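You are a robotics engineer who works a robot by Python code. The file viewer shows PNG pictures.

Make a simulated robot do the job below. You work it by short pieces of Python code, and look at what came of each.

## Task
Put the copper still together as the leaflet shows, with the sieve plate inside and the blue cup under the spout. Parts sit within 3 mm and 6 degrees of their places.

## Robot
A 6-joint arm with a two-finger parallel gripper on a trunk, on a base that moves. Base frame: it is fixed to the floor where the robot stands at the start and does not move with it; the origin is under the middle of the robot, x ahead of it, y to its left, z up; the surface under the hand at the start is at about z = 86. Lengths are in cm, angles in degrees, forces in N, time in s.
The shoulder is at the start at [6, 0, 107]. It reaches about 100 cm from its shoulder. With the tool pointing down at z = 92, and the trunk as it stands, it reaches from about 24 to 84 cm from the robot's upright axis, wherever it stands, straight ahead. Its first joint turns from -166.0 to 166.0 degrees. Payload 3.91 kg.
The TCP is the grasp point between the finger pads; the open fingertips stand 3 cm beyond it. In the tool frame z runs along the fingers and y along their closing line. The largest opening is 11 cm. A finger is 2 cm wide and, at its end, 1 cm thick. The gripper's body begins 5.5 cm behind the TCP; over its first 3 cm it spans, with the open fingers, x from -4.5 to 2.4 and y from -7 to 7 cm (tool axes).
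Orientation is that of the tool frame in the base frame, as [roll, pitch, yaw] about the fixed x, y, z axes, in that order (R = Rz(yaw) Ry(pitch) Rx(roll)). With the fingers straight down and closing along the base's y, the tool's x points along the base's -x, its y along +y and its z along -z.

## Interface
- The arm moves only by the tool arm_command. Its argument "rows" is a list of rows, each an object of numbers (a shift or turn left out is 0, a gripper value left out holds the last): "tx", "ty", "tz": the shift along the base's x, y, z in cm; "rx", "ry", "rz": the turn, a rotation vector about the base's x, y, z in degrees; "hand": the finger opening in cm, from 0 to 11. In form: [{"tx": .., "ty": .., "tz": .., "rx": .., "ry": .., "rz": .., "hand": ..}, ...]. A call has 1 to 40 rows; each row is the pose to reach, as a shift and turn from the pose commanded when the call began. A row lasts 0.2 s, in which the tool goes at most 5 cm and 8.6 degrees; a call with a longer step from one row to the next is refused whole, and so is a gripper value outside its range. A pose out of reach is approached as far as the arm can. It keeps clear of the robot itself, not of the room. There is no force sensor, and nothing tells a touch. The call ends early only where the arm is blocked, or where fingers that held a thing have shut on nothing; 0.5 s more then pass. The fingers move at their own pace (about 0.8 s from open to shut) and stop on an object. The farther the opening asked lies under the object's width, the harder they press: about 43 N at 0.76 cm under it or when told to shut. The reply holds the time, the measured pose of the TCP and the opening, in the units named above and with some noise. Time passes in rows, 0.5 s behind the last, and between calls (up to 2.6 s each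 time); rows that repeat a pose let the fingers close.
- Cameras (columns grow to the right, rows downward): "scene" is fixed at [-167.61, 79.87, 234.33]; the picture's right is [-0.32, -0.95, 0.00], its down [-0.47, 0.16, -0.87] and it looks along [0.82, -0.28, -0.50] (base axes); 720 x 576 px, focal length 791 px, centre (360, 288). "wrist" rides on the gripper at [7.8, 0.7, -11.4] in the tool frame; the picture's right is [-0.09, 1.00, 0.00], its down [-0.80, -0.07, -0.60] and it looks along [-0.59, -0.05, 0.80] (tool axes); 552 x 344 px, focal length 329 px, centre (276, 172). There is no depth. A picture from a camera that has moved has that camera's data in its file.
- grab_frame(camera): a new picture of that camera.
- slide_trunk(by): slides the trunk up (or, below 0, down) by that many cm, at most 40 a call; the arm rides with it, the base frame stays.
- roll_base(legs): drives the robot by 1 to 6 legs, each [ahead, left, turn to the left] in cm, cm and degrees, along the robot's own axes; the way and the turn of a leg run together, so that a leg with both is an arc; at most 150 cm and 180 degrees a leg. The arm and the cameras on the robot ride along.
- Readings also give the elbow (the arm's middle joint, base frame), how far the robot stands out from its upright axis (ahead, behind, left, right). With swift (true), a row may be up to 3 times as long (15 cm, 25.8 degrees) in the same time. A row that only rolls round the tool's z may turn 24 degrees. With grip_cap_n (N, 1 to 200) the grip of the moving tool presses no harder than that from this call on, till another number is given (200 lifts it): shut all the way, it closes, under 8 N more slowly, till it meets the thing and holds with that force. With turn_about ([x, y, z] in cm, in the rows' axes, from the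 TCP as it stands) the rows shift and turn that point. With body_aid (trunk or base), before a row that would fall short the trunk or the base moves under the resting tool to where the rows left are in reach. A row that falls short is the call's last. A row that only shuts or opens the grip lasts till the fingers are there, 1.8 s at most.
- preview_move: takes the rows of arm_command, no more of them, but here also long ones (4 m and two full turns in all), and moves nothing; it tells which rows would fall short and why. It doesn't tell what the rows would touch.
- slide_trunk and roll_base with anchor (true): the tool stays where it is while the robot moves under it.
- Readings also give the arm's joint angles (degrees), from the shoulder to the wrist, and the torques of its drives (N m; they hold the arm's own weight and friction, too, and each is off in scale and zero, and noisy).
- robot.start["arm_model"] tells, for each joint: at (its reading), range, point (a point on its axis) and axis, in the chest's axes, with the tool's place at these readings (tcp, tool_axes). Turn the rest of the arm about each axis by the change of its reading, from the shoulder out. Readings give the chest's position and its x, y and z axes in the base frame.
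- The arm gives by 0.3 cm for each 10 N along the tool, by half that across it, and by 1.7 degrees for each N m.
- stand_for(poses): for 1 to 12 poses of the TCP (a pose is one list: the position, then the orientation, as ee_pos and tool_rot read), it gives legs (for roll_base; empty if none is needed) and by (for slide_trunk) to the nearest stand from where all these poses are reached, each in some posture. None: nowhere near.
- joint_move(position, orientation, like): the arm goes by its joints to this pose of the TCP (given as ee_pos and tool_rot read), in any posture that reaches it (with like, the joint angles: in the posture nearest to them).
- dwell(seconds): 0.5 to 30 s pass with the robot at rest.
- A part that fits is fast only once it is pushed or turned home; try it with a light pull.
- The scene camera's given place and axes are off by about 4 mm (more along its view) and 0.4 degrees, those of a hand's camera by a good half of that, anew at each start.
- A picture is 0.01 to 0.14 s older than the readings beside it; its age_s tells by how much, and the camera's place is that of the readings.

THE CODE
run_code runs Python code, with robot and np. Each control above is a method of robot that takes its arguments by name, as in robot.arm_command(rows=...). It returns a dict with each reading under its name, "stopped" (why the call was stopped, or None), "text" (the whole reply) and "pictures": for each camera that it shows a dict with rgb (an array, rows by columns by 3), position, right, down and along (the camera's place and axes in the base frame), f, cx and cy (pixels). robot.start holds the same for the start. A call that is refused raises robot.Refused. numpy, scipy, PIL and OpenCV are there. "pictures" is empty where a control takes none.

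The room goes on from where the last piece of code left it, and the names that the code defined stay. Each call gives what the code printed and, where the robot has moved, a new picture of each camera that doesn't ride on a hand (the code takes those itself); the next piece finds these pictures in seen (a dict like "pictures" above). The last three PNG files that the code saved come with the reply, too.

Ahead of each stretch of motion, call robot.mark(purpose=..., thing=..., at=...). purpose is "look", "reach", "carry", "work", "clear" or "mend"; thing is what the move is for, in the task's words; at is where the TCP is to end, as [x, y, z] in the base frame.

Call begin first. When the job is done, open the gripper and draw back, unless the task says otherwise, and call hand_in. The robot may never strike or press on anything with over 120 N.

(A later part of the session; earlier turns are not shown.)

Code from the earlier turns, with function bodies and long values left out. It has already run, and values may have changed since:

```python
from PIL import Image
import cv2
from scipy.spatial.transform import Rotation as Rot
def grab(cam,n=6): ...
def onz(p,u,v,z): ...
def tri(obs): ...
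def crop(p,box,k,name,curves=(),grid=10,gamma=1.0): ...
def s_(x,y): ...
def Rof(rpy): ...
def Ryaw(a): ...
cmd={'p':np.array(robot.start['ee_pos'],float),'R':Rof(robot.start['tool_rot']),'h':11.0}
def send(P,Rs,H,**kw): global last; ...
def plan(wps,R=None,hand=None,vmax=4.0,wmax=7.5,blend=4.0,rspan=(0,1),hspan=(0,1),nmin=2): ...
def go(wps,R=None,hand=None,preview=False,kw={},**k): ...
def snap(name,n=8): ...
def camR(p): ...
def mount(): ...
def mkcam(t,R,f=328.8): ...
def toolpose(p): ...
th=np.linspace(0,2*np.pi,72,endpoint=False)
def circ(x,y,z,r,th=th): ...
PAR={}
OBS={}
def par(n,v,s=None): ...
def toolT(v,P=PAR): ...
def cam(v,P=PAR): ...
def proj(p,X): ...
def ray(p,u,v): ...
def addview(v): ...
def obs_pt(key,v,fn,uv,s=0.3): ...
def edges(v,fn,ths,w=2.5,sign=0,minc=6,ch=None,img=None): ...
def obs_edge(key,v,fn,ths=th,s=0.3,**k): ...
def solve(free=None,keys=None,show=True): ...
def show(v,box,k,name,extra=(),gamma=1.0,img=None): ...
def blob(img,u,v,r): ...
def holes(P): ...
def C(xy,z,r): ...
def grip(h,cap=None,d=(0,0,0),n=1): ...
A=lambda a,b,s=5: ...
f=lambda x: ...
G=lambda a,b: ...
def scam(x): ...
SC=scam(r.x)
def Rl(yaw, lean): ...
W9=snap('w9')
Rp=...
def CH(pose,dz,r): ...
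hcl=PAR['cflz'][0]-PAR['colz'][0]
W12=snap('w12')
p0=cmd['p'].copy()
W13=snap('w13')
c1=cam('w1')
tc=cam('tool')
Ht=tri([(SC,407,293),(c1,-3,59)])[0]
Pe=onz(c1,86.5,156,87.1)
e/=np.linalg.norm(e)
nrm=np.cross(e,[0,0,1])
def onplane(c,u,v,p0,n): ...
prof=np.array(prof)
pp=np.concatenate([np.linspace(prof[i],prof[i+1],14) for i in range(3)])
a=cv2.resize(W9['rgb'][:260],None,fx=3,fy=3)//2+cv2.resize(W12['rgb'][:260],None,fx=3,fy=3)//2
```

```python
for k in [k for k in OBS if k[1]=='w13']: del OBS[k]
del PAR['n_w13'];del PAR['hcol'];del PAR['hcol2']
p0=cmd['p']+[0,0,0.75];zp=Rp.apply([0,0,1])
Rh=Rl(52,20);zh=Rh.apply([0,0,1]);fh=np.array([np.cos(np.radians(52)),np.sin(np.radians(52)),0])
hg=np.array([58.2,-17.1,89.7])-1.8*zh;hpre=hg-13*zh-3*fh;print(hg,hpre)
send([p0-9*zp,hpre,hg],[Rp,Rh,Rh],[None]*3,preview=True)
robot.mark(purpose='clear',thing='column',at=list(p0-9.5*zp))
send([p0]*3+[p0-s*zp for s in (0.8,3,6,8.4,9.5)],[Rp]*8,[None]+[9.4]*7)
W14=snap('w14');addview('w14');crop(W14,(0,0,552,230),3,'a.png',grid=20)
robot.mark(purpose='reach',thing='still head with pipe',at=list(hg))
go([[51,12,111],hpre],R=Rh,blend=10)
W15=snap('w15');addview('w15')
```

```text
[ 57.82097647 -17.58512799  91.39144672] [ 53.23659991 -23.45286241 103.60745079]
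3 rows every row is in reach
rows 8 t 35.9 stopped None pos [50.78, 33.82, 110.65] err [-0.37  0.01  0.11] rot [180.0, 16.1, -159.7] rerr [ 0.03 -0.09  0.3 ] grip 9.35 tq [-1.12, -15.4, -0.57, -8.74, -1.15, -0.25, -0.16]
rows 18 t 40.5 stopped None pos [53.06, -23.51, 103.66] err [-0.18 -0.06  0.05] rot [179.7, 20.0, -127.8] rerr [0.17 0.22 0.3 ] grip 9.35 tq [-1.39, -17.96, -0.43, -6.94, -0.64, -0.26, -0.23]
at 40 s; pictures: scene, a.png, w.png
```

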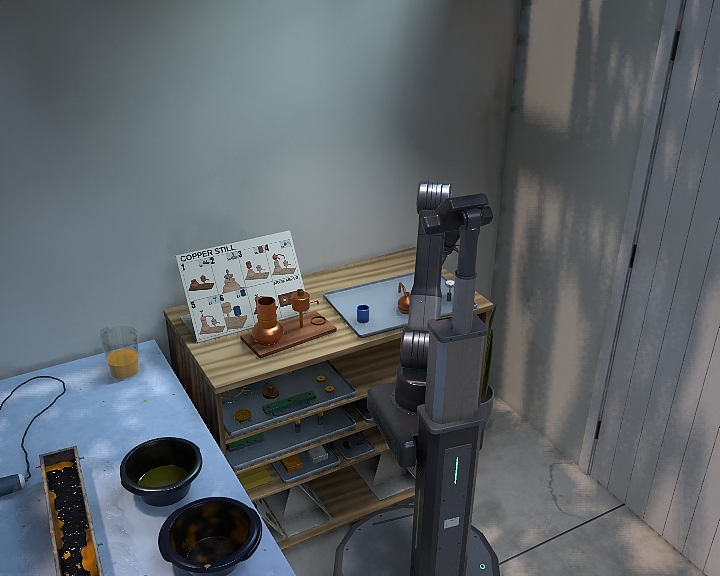

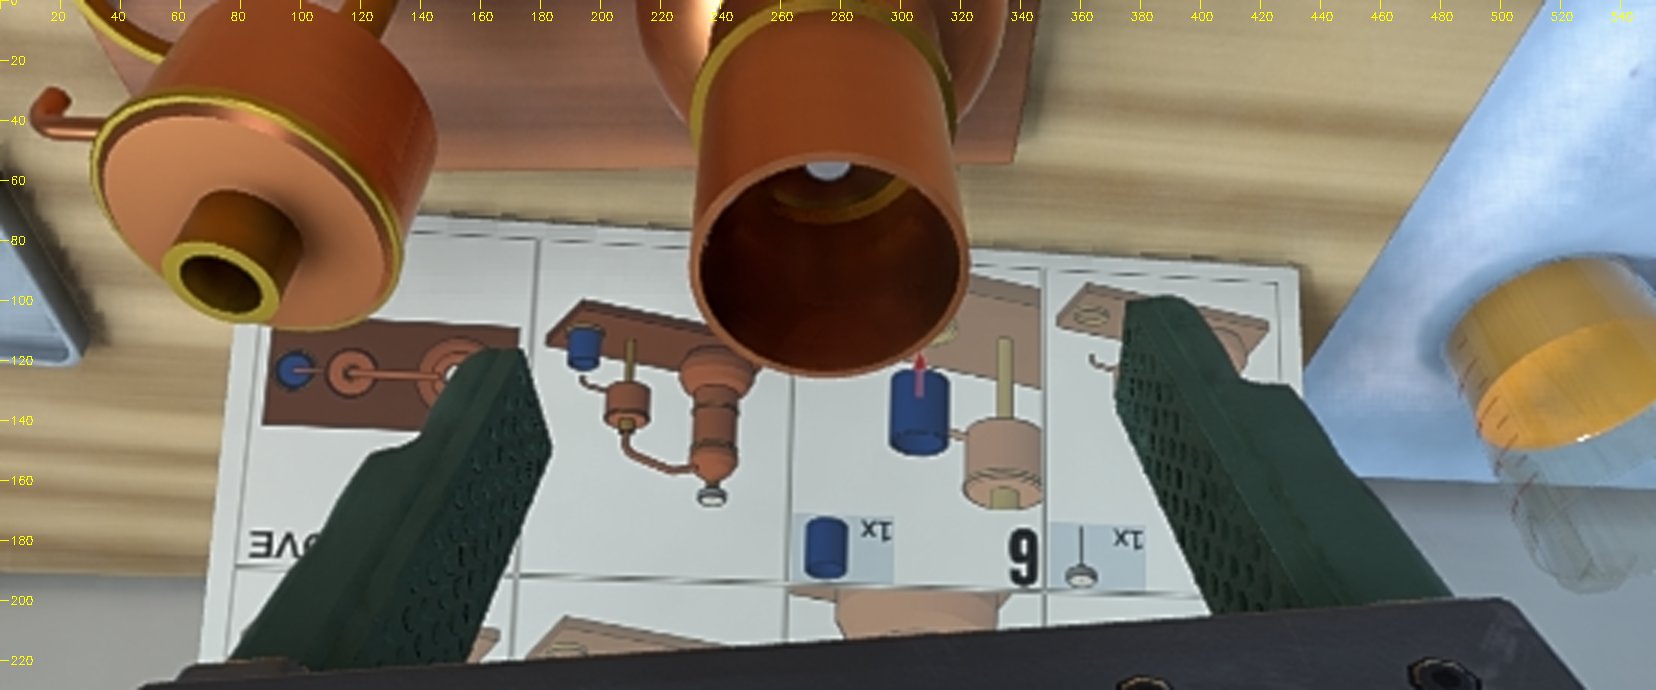

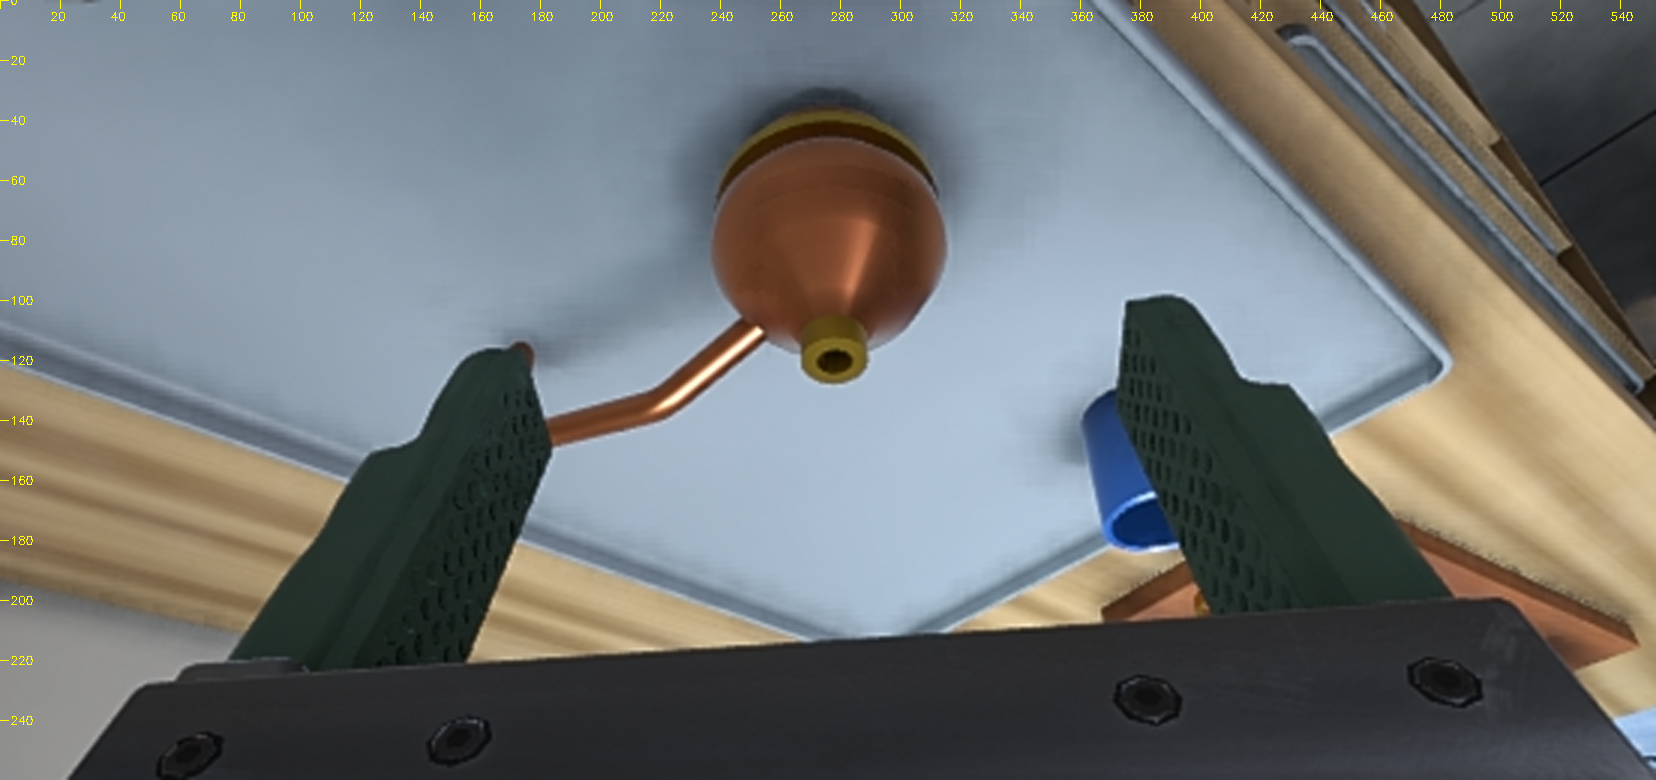

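```python
par('ct',[53.7,34.83]);par('ctz',102.45)
for it in range(2):
    w=3.5 if it==0 else 1.5
    obs_edge('cti','w14',C('ct','ctz','colri'),sign=1,ch=[1,0,-1],w=w)
    obs_edge('soci','w14',C('soc','socz','socri'),sign=1,w=w,ths=th[::2])
    obs_edge('soco','w14',C('soc','socz','socro'),sign=-1,w=w,ths=th[::2],ch=[0,1,-0.8])
    obs_pt('c2','w14',lambda P:np.r_[P['c2'],P['bz']],(1013/3,163/3),0.7)
    obs_edge('cupi','w15',C('cup','cupz','cupri'),sign=1,ch=[-1,0,1],w=w,minc=15,ths=A(-110,40,10))
    solve(free=['ct','ctz','n_w14','n_w15'],keys=lambda k:k[1] in('w14','w15'),show=it==1)
c15=cam('w15')
print(tri([(c15,835/3,360/3),(c1,-4,58.5)]));print(tri([(c15,173.5,118),(c1,86.5,156)]));print(tri([(c15,219,135.3),(c1,34.5,125)]))
crop(c15,(160,20,330,160),8,'a.png',gamma=0.8)
crop(c1,(0,35,40,85),16,'b.png',gamma=0.8)
S15=grab('scene',12);crop(S15,(385,270,465,325),14,'c.png')
```

```text
cost 37.5
n_w14 [-0.063 -0.009 -0.046  0.019 -0.001 -0.012] +- [0.03 0.02 0.03 0.07 0.07 0.07]
n_w15 [ 0.123  0.015  0.106  0.093 -0.059 -0.088] +- [0.04 0.05 0.04 0.07 0.08 0.07]
ct [53.722 34.824] +- [0.04 0.02]
ctz [102.497] +- [0.05]
{'cti@w14': 0.29, 'soci@w14': 0.19, 'soco@w14': 0.27, 'c2@w14': 0.24, 'cupi@w15': 0.51}
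(array([ 58.26427794, -17.02879537,  93.88436132]), [array([ 0.23, -0.18]), array([-0.  ,  0.34])])
(array([ 70.9719306 , -19.36816832,  86.91887071]), [array([ 0.36, -0.35]), array([-0.11,  0.48])])
(array([ 64.19868295, -18.20792276,  92.60155998]), [array([ 0.72, -0.68]), array([-0.19,  1.03])])
at 40 s; pictures: a.png, b.png, c.png
```

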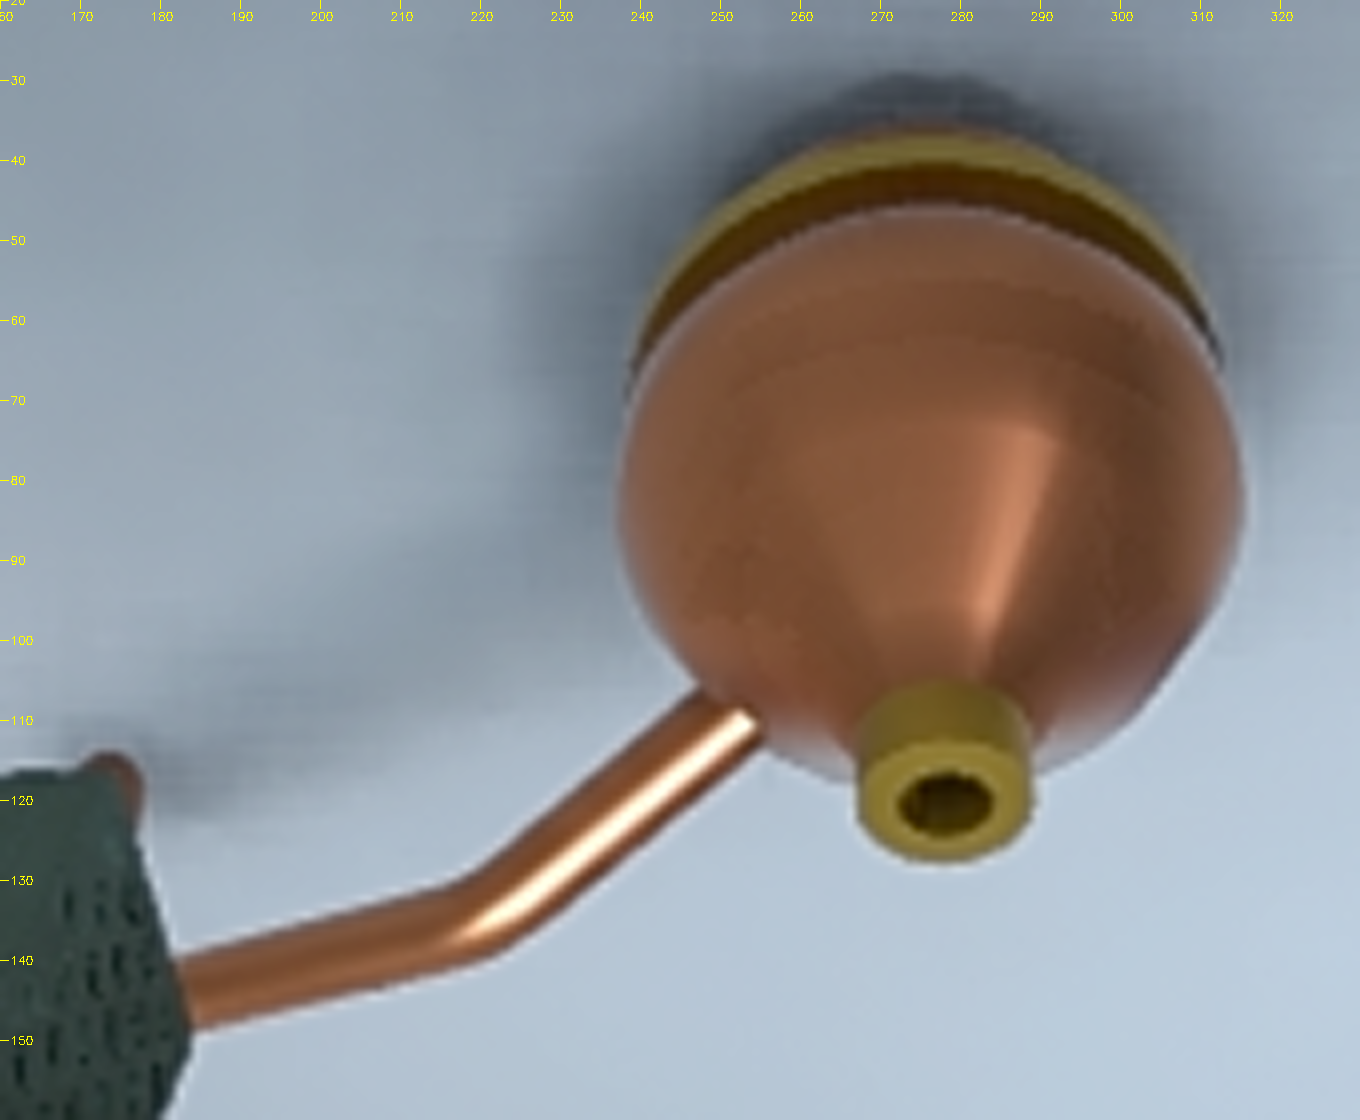

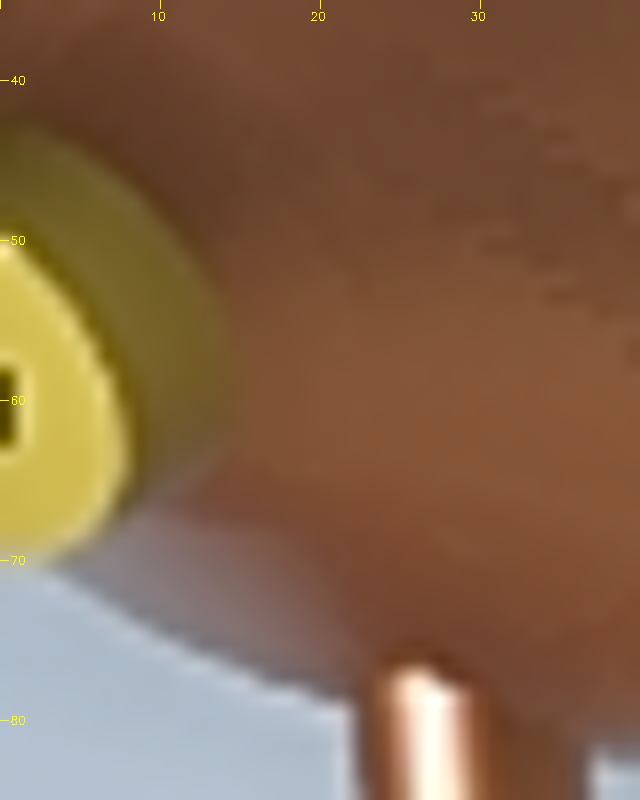

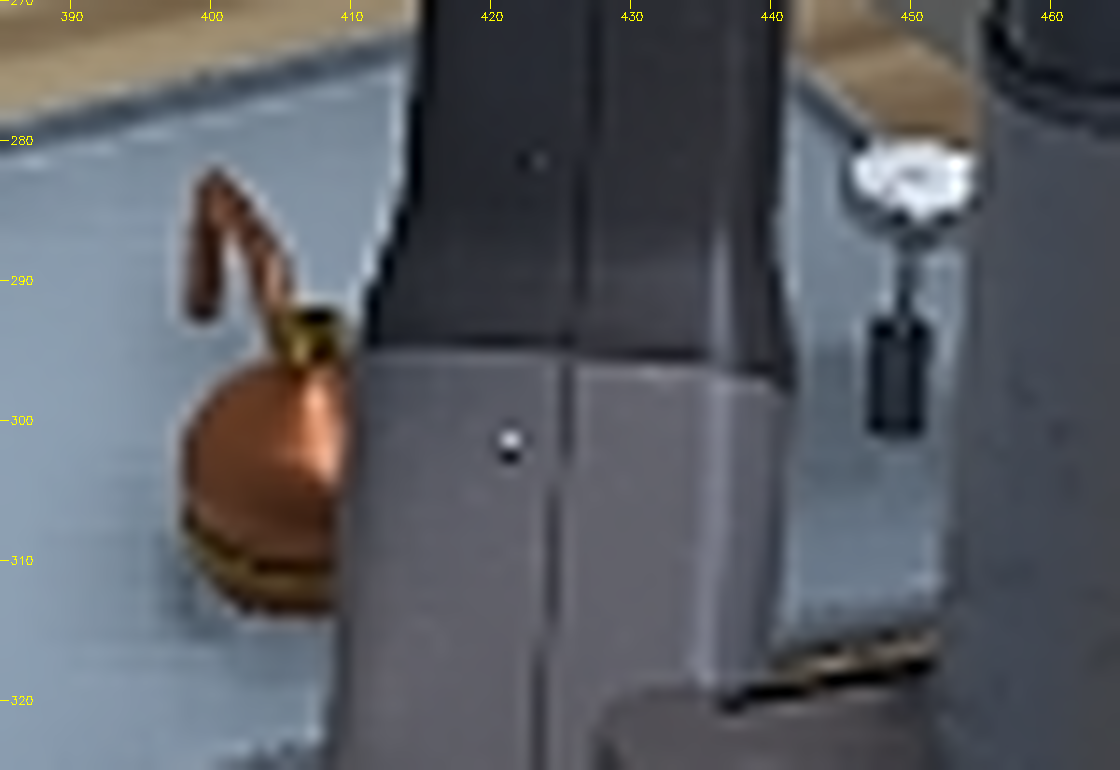

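```python
par('hd',[58.26,-17.03]);par('hdz',93.88);par('hdri',0.42);par('hdro',0.8);par('hfz',88.3);par('hfr',3.26);par('hfbz',87.9);par('pe',[70.97,-19.37,86.92]);par('per',0.5)
del OBS['cupi','w15']
def SPH(v,xf,r):
    def f(P,a):
        X=xf(P);c=cam(v)['position'] if v not in CC else CC[v];CC[v]=c
        d=X-c;d/=np.linalg.norm(d);e1=np.cross(d,[0,0,1]);e1/=np.linalg.norm(e1);e2=np.cross(d,e1)
        return X+P[r][0]*(np.cos(a)[:,None]*e1+np.sin(a)[:,None]*e2)   # a=90deg: lowest point
    return f
CC={}
for it in range(2):
    w=2.5 if it==0 else 1.5
    obs_edge('hdi','w15',C('hd','hdz','hdri'),sign=1,w=w,ths=th[::3])
    obs_edge('hdo','w15',C('hd','hdz','hdro'),sign=-1,ch=[0.6,0.6,-1],w=w,ths=th[::2],minc=8)
    obs_edge('hdo','w1',C('hd','hdz','hdro'),sign=-1,w=w,ths=th[::2],minc=20)
    obs_edge('hdf','w15',C('hd','hfz','hfr'),sign=1,w=w,ths=A(185,280))
    obs_edge('hdf','w1',C('hd','hfz','hfr'),sign=1,w=w,ths=A(50,150))
    obs_edge('hdfb','w15',C('hd','hfbz','hfr'),sign=-1,ch=[0,1,-1],w=w,ths=A(185,280))
    obs_edge('hdfb','w1',C('hd','hfbz','hfr'),sign=-1,w=w,ths=A(50,150))
    obs_edge('hdpe','w1',SPH('w1',lambda P:P['pe'],'per'),sign=1,w=w,ths=A(0,181,15))
    obs_edge('hdpe','w15',SPH('w15',lambda P:P['pe'],'per'),sign=1,w=w,ths=A(60,181,15))
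    solve(free=['hd','hdz','hdri','hdro','hfz','hfr','hfbz','pe','per','n_w15'],keys=lambda k:k[0].startswith('hd'),show=it==1)
c15=cam('w15');H0=np.r_[PAR['hd'],0]
for uv in [(237,84),(315.7,82)]:
    Xq=onplane(c15,*uv,H0,fh);print(Xq,np.linalg.norm(Xq[:2]-H0[:2]))
dv=PAR['pe'][:2]-PAR['hd'];print(np.linalg.norm(dv),np.degrees(np.arctan2(dv[1],dv[0])))
dv=PAR['soc']-PAR['pot'];print(np.linalg.norm(dv),np.degrees(np.arctan2(dv[1],dv[0])))
ex=[circ(*PAR['hd'],z,r) for z,r in [(89.6,3.33),(90.6,3.15),(86.5,2.5)]]
show('w15',(160,20,330,160),7,'a.png',extra=ex,gamma=0.8);show('w1',(0,0,110,180),6,'b.png',extra=ex)
```

```text
cost 30.2
n_w15 [ 0.058 -0.01   0.001  0.008 -0.042 -0.015] +- [0.02 0.06 0.04 0.08 0.06 0.08]
hd [ 58.177 -17.118] +- [0.01 0.04]
hdz [93.863] +- [0.05]
hdri [0.459] +- [0.01]
hdro [0.855] +- [0.01]
hfz [88.199] +- [0.07]
hfr [3.217] +- [0.02]
hfbz [87.719] +- [0.07]
pe [ 70.955 -19.398  86.869] +- [0.04 0.05 0.07]
per [0.459] +- [0.02]
{'hdi@w15': 0.28, 'hdo@w15': 0.35, 'hdo@w1': 0.19, 'hdf@w15': 0.15, 'hdf@w1': 0.14, 'hdfb@w15': 0.11, 'hdfb@w1': 0.27, 'hdpe@w1': 0.1, 'hdpe@w15': 0.09}
[ 60.88111592 -19.23078019  89.26427628] 3.4320132939240646
[ 55.5242604  -15.04554597  89.83143592] 3.3659339382318674
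12.980306323325005 -10.115338718616878
13.057848704860351 -74.44870229242203
at 40 s; pictures: a.png, b.png
```

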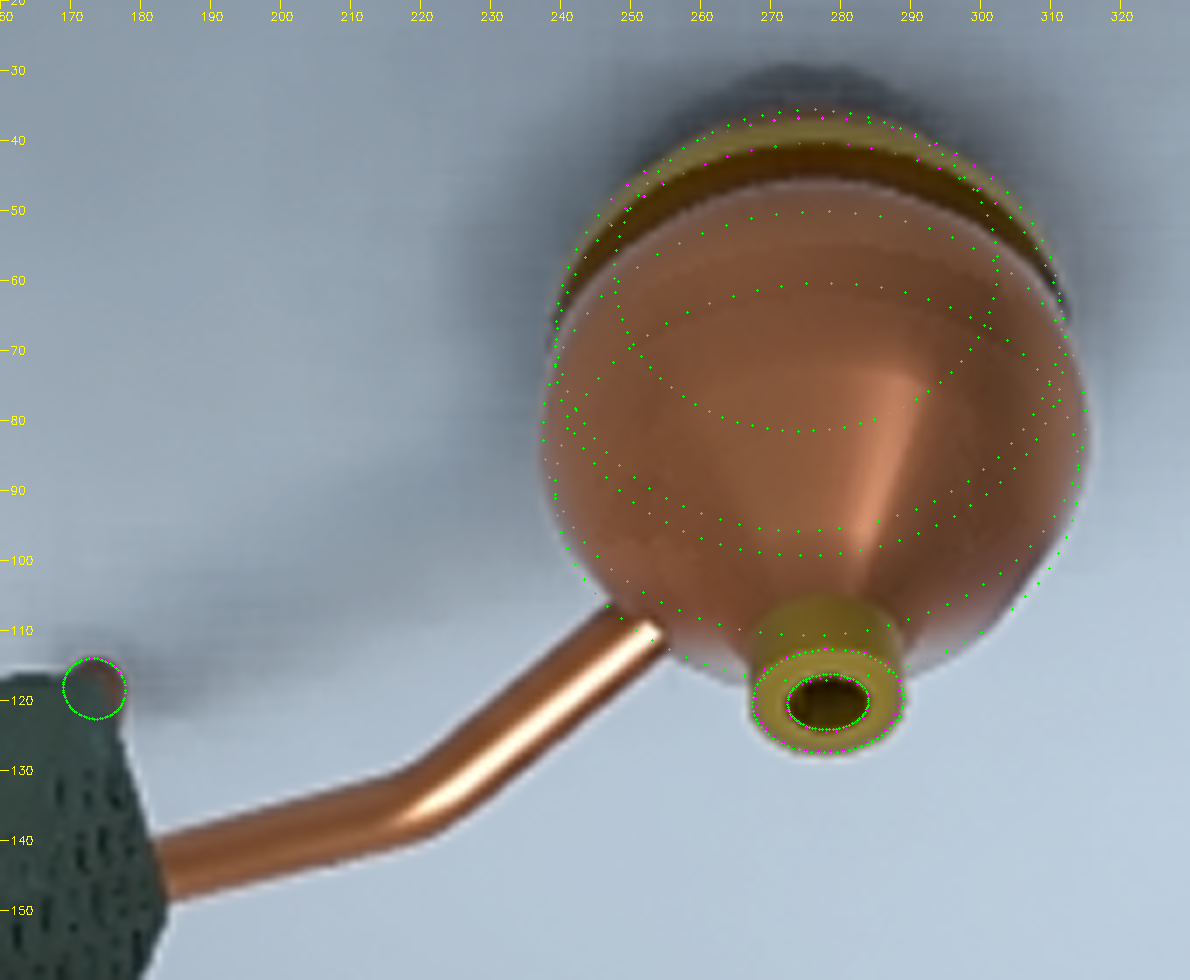

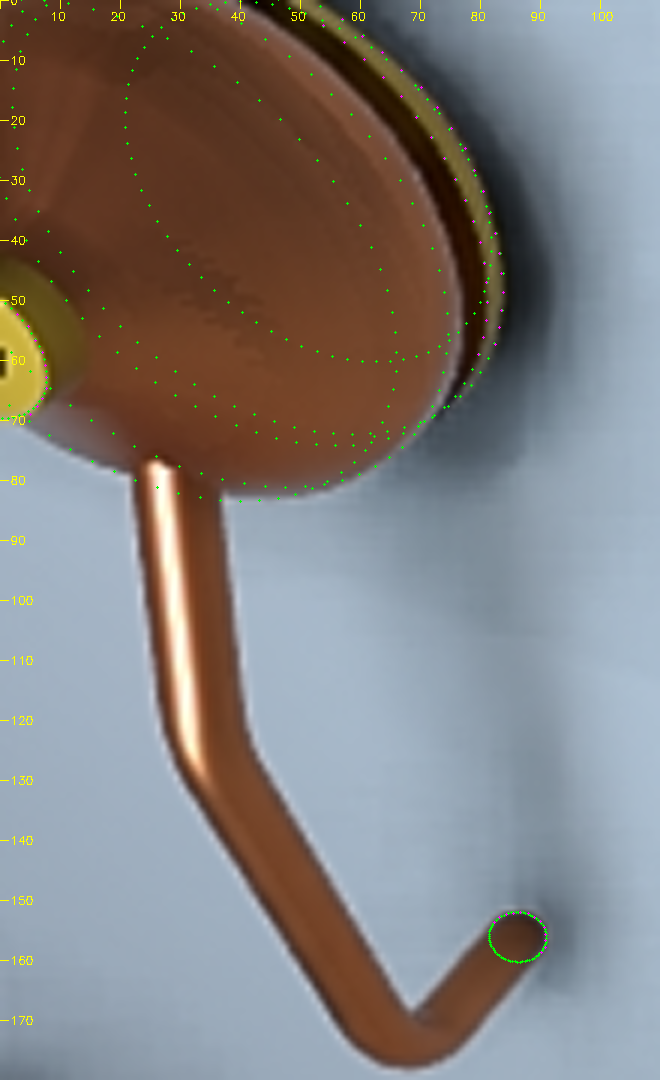

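```python
hg=np.r_[PAR['hd'],88.95]-1.7*zh;print(hg)
robot.mark(purpose='reach',thing='still head with pipe',at=list(hg))
OFF=np.array([0.15,0.05,-0.03])
go([hg-7*zh+OFF,hg+OFF],hand=8.8,vmax=3)
W16=snap('w16');addview('w16');print(toolT('w16')[0])
show('w16',(60,30,420,240),4,'a.png',extra=[C('hd','hdz','hdro')(PAR,th),C('hd','hfz','hfr')(PAR,th),SPH('w16',lambda P:P['pe'],'per')(PAR,th)],gamma=0.8)
```

```text
[ 57.81868588 -17.57599826  90.54747746]
rows 9 t 42.5 stopped None pos [57.79, -17.36, 90.66] err [-0.18  0.17  0.14] rot [179.6, 20.1, -127.9] rerr [0.31 0.23 0.24] grip 8.75 tq [-1.49, -20.0, 0.11, -5.26, -0.68, -0.05, -0.04]
[ 57.86046838 -17.38869469  90.61039083]
at 43 s; pictures: scene, w.png, a.png
```

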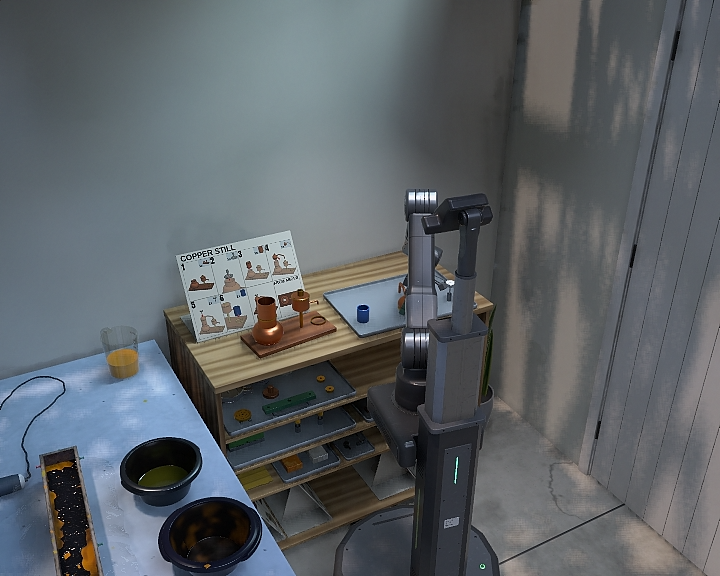

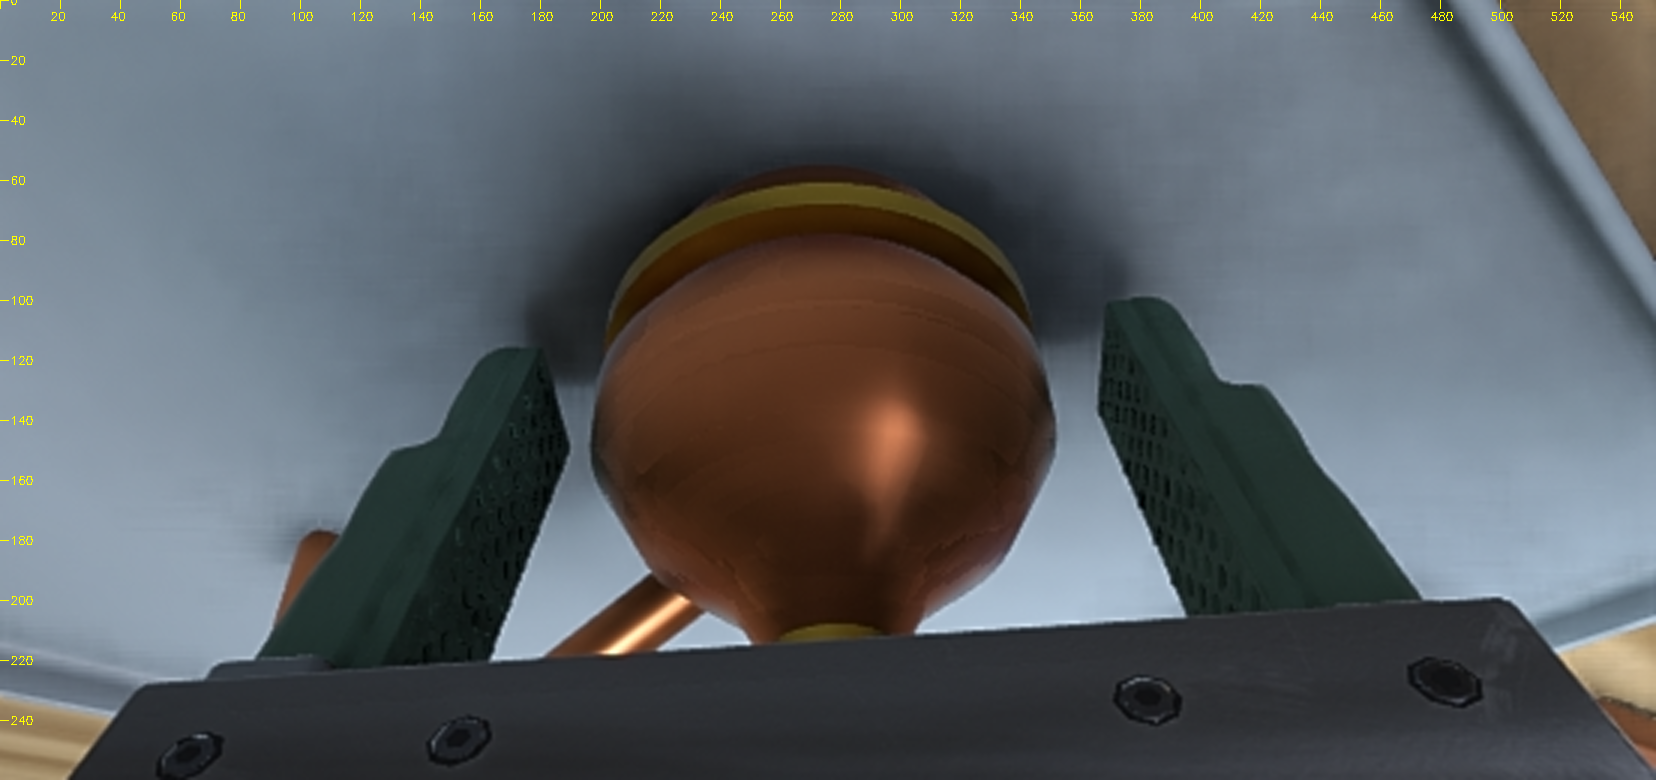

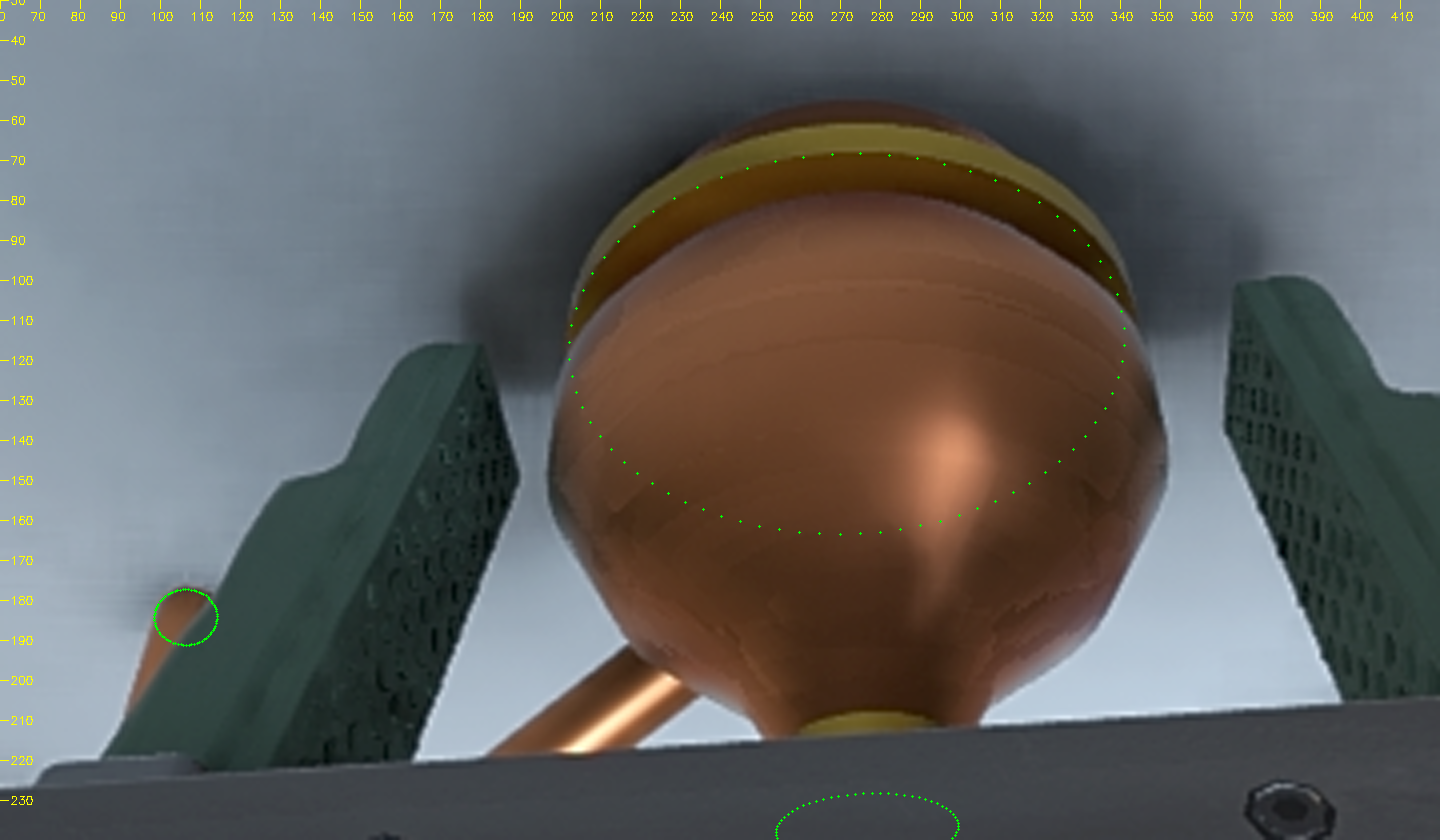

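```python
par('hsz',86.45,0.1);par('hsr',2.5)
for it in range(2):
    w=2.5 if it==0 else 1.5
    obs_edge('hdf','w16',C('hd','hfz','hfr'),sign=1,w=w,ths=A(175,295))
    obs_edge('hdfb','w16',C('hd','hfbz','hfr'),sign=-1,ch=[0,1,-1],w=w,ths=A(175,295))
    obs_edge('hds','w16',C('hd','hsz','hsr'),sign=-1,ch=[1,0,-1],w=w,ths=A(205,260))
    obs_edge('hdpe','w16',SPH('w16',lambda P:P['pe'],'per'),sign=1,w=w,ths=A(0,125,15))
    solve(free=['hd','hdz','hdri','hdro','hfz','hfr','hfbz','pe','per','n_w15','n_w16','hsz','hsr'],keys=lambda k:k[0].startswith('hd'),show=it==1)
t,R=toolT('w16');ax=R.T@(np.r_[PAR['hd'],89]-t);print('axis in tool',ax)
assert abs(ax[1])<0.2
r=grip(0,cap=45)
W17=snap('w17');addview('w17');PAR['n_w17']=PAR['n_w16'].copy()
show('w17',(60,30,420,240),4,'a.png',extra=[C('hd','hfbz','hfr')(PAR,th),C('hd','hfz','hfr')(PAR,th),C('hd','hsz','hsr')(PAR,th),SPH('w16',lambda P:P['pe'],'per')(PAR,th)],gamma=0.8)
```

```text
cost 46.1
n_w15 [ 0.053  0.001 -0.004  0.016 -0.046 -0.037] +- [0.02 0.04 0.03 0.07 0.06 0.07]
hd [ 58.166 -17.117] +- [0.01 0.03]
hdz [93.87] +- [0.03]
hdri [0.459] +- [0.01]
hdro [0.86] +- [0.01]
hfz [88.299] +- [0.04]
hfr [3.278] +- [0.01]
hfbz [87.858] +- [0.04]
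pe [ 70.955 -19.399  86.869] +- [0.03 0.03 0.05]
per [0.463] +- [0.01]
n_w16 [ 0.052 -0.029  0.02  -0.008 -0.047  0.01 ] +- [0.02 0.04 0.04 0.08 0.07 0.07]
hsz [86.459] +- [0.08]
hsr [2.484] +- [0.06]
{'hdi@w15': 0.29, 'hdo@w15': 0.36, 'hdo@w1': 0.23, 'hdf@w15': 0.08, 'hdf@w1': 0.2, 'hdfb@w15': 0.19, 'hdfb@w1': 0.36, 'hdpe@w1': 0.11, 'hdpe@w15': 0.1, 'hdf@w16': 0.16, 'hdfb@w16': 0.24, 'hds@w16': 0.06, 'hdpe@w16': 0.13}
axis in tool [ 0.18977767 -0.02631874  1.66622418]
rows 1 t 43.8 stopped None pos [57.77, -17.58, 90.45] err [-0.2  -0.05 -0.07] rot [-180.0, 20.3, -127.8] rerr [ 0.24 -0.18  0.2 ] grip 6.61 tq [-1.4, -20.49, -0.73, -5.69, -0.66, -0.12, -0.15]
at 44 s; pictures: scene, w.png, a.png
```

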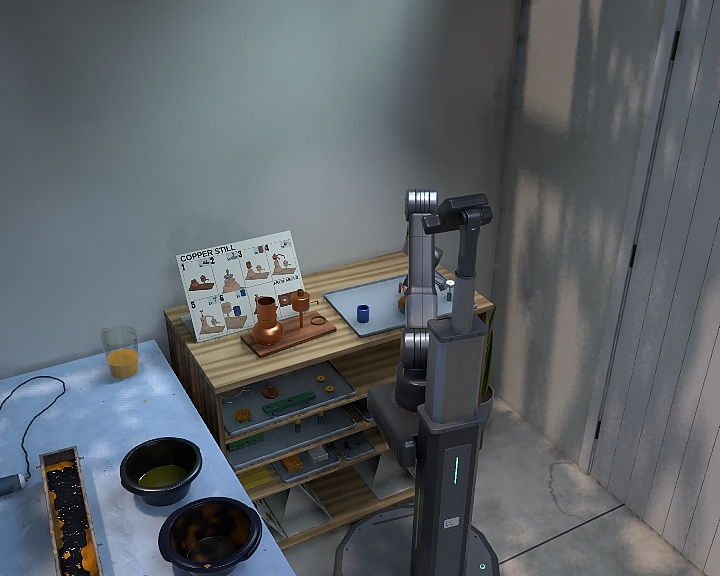

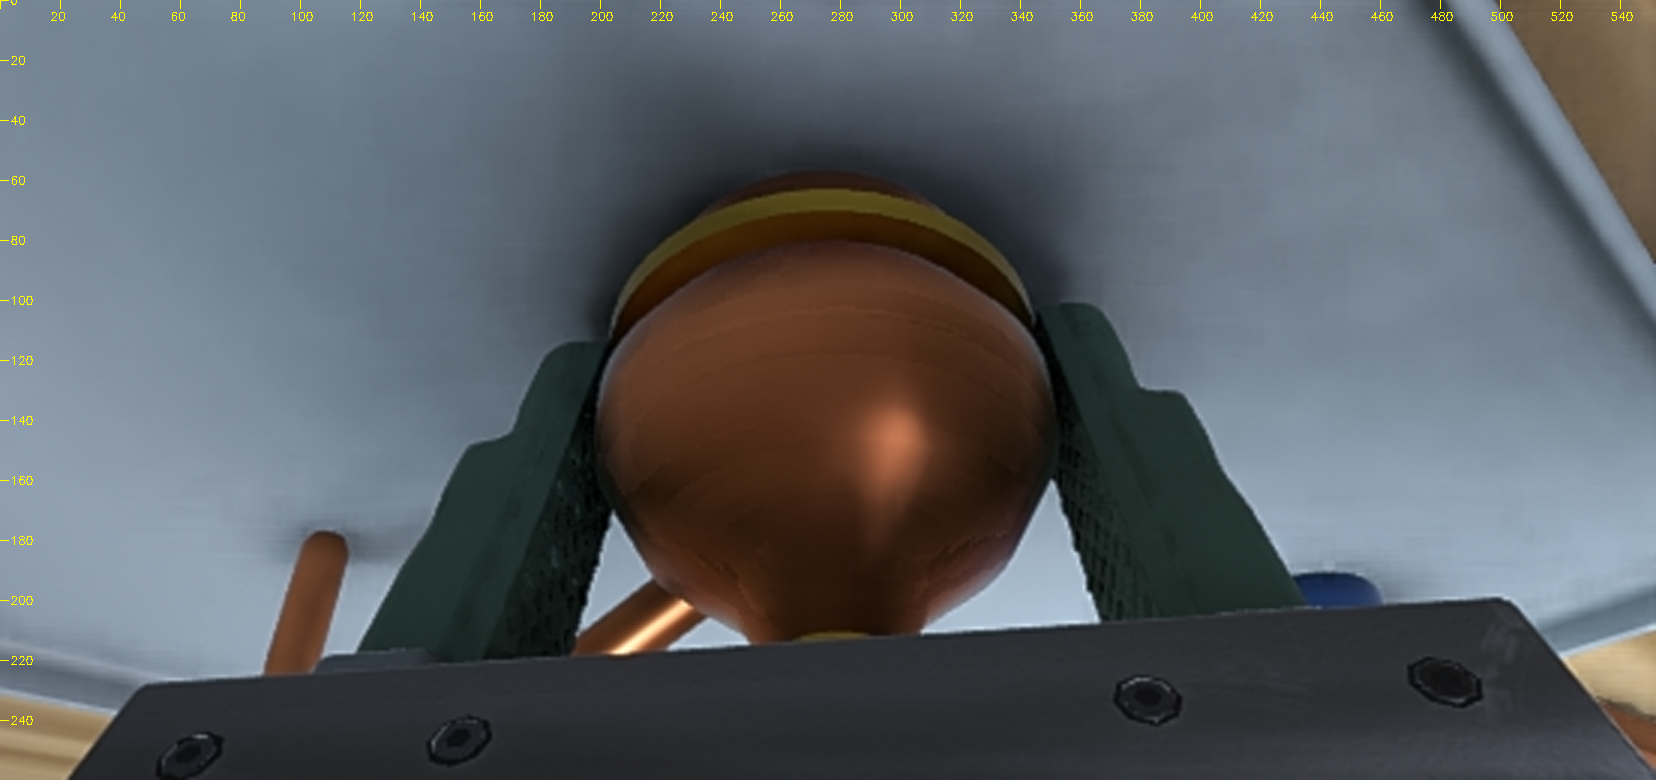

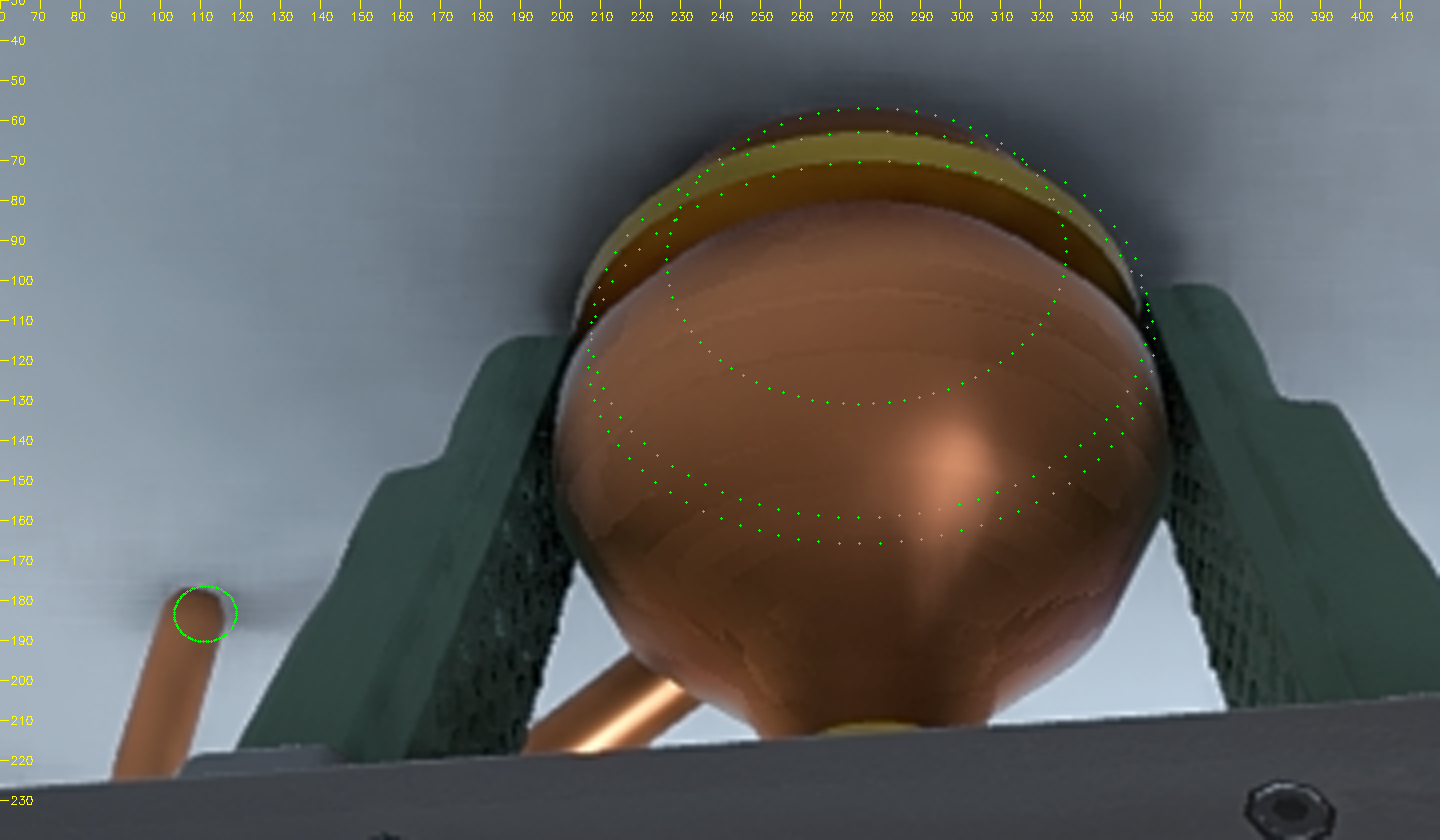

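```python
z0=PAR['hfbz'][0]
HM=dict(fr=PAR['hfr'][0],fz=PAR['hfz'][0]-z0,sz=PAR['hsz'][0]-z0,sr=PAR['hsr'][0],pe=np.array([np.linalg.norm(PAR['pe'][:2]-PAR['hd']),0,PAR['pe'][2]-z0]),top=PAR['hdz'][0]-z0);print(HM)
dv=PAR['pe'][:2]-PAR['hd'];hyaw=np.degrees(np.arctan2(dv[1],dv[0]))
def HR(x): return cv2.Rodrigues(np.radians([x[3],x[4],0.]))[0]@cv2.Rodrigues(np.radians([0,0,x[5]]))[0]
def HC(z,r): return lambda P,a:circ(0,0,z,r,a)@HR(P['hh']).T+P['hh'][:3]
hpe=lambda P:HR(P['hh'])@HM['pe']+P['hh'][:3]
def fithead(v,x0,ts=0.7,pch=None,psign=1,sp=True):
    par('hh',x0,[0.5,0.5,0.5,ts,ts,3])
    for it in range(2):
        w=3.5 if it==0 else 1.5
        obs_edge('Hf',v,HC(HM['fz'],HM['fr']),w=w,ths=A(185,305),sign=1)
        obs_edge('Hfb',v,HC(0,HM['fr']),sign=-1,ch=[0,1,-1],w=w,ths=A(185,305))
        if sp: obs_edge('Hs',v,HC(HM['sz'],HM['sr']),sign=-1,ch=[1,0,-1],w=w,ths=A(215,270))
        obs_edge('Hpe',v,SPH(v,hpe,'per'),sign=psign,ch=pch,w=w,ths=A(0,181,15))
        solve(free=['hh'],keys=lambda k:k[0][0]=='H' and k[1]==v,show=it==1)
    return PAR['hh'].copy()
x=fithead('w17',[58.27,-17.2,z0,0,0,hyaw],0.3)
t,R=toolT('w17');HT_t=R.T@(x[:3]-t);HT_R=R.T@HR(x);print(HT_t)
tgt=np.array([53.72,34.85,102.49]);dv=PAR['soc']-tgt[:2];tyaw=np.degrees(np.arctan2(dv[1],dv[0]))
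Rt=Rot.from_matrix(HR([0,0,0,0,0,tyaw])@HT_R.T);hp=tgt-Rt.apply(HT_t);print(hp,Rt.as_euler('xyz',degrees=True))
Rt=Rot.from_euler('z',-0.12,degrees=True)*Rt
q=hp+[0.18,0,0];p0=cmd['p'].copy()
robot.mark(purpose='carry',thing='still head with pipe',at=list(hp))
go([p0+[0,0,11],[55,8,112],q+[0,0,7],q+[0,0,3.2]],R=Rt,blend=5,rspan=(0.08,0.85),vmax=3.6)
W18=snap('w18');addview('w18');print(toolT('w18')[0])
t,R=toolT('w18');Rw=R@HT_R;yw=np.degrees(np.arctan2(Rw[1,0],Rw[0,0]));PAR['hh'][:]=np.r_[t+R@HT_t,-np.degrees(Rw[1,2]),np.degrees(Rw[0,2]),yw];print(PAR['hh'])
show('w18',(60,0,420,240),4,'a.png',extra=[HC(0,HM['fr'])(PAR,th),SPH('w18',hpe,'per')(PAR,th),C('soc','socz','socri')(PAR,th),C('ct','ctz','colri')(PAR,th)],gamma=0.8)
```

```text
{'fr': np.float64(3.2775837015342355), 'fz': np.float64(0.4404480666953958), 'sz': np.float64(-1.399125656103152), 'sr': np.float64(2.4840327324757814), 'pe': array([12.99088159,  0.        , -0.98974727]), 'top': np.float64(6.011449730115956)}
cost 5.1
hh [ 5.8234e+01 -1.7275e+01  8.7951e+01  1.5400e-01  4.4000e-02 -1.0082e+01] +- [0.02 0.02 0.04 0.18 0.1  0.06]
{'Hf@w17': 0.15, 'Hfb@w17': 0.11, 'Hs@w17': 0.05, 'Hpe@w17': 0.16}
[0.52805762 0.01559626 2.63528712]
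[ 53.31221452  34.924995   105.14554384] [-179.92912166   20.20114772  167.87432974]
rows 22 t 49.3 stopped None pos [53.41, 34.79, 108.43] err [-0.08 -0.13  0.08] rot [-180.0, 20.2, 168.0] rerr [ 0.07 -0.01  0.27] grip 6.61 tq [-1.37, -18.16, -0.4, -8.4, -1.65, -0.14, -0.19]
[ 53.44462815  34.68820858 108.44809215]
[ 5.38545202e+01  3.46171001e+01  1.05792766e+02  7.11795328e-02
 -4.31295545e-02 -7.43391211e+01]
at 49 s; pictures: scene, w.png, a.png
```

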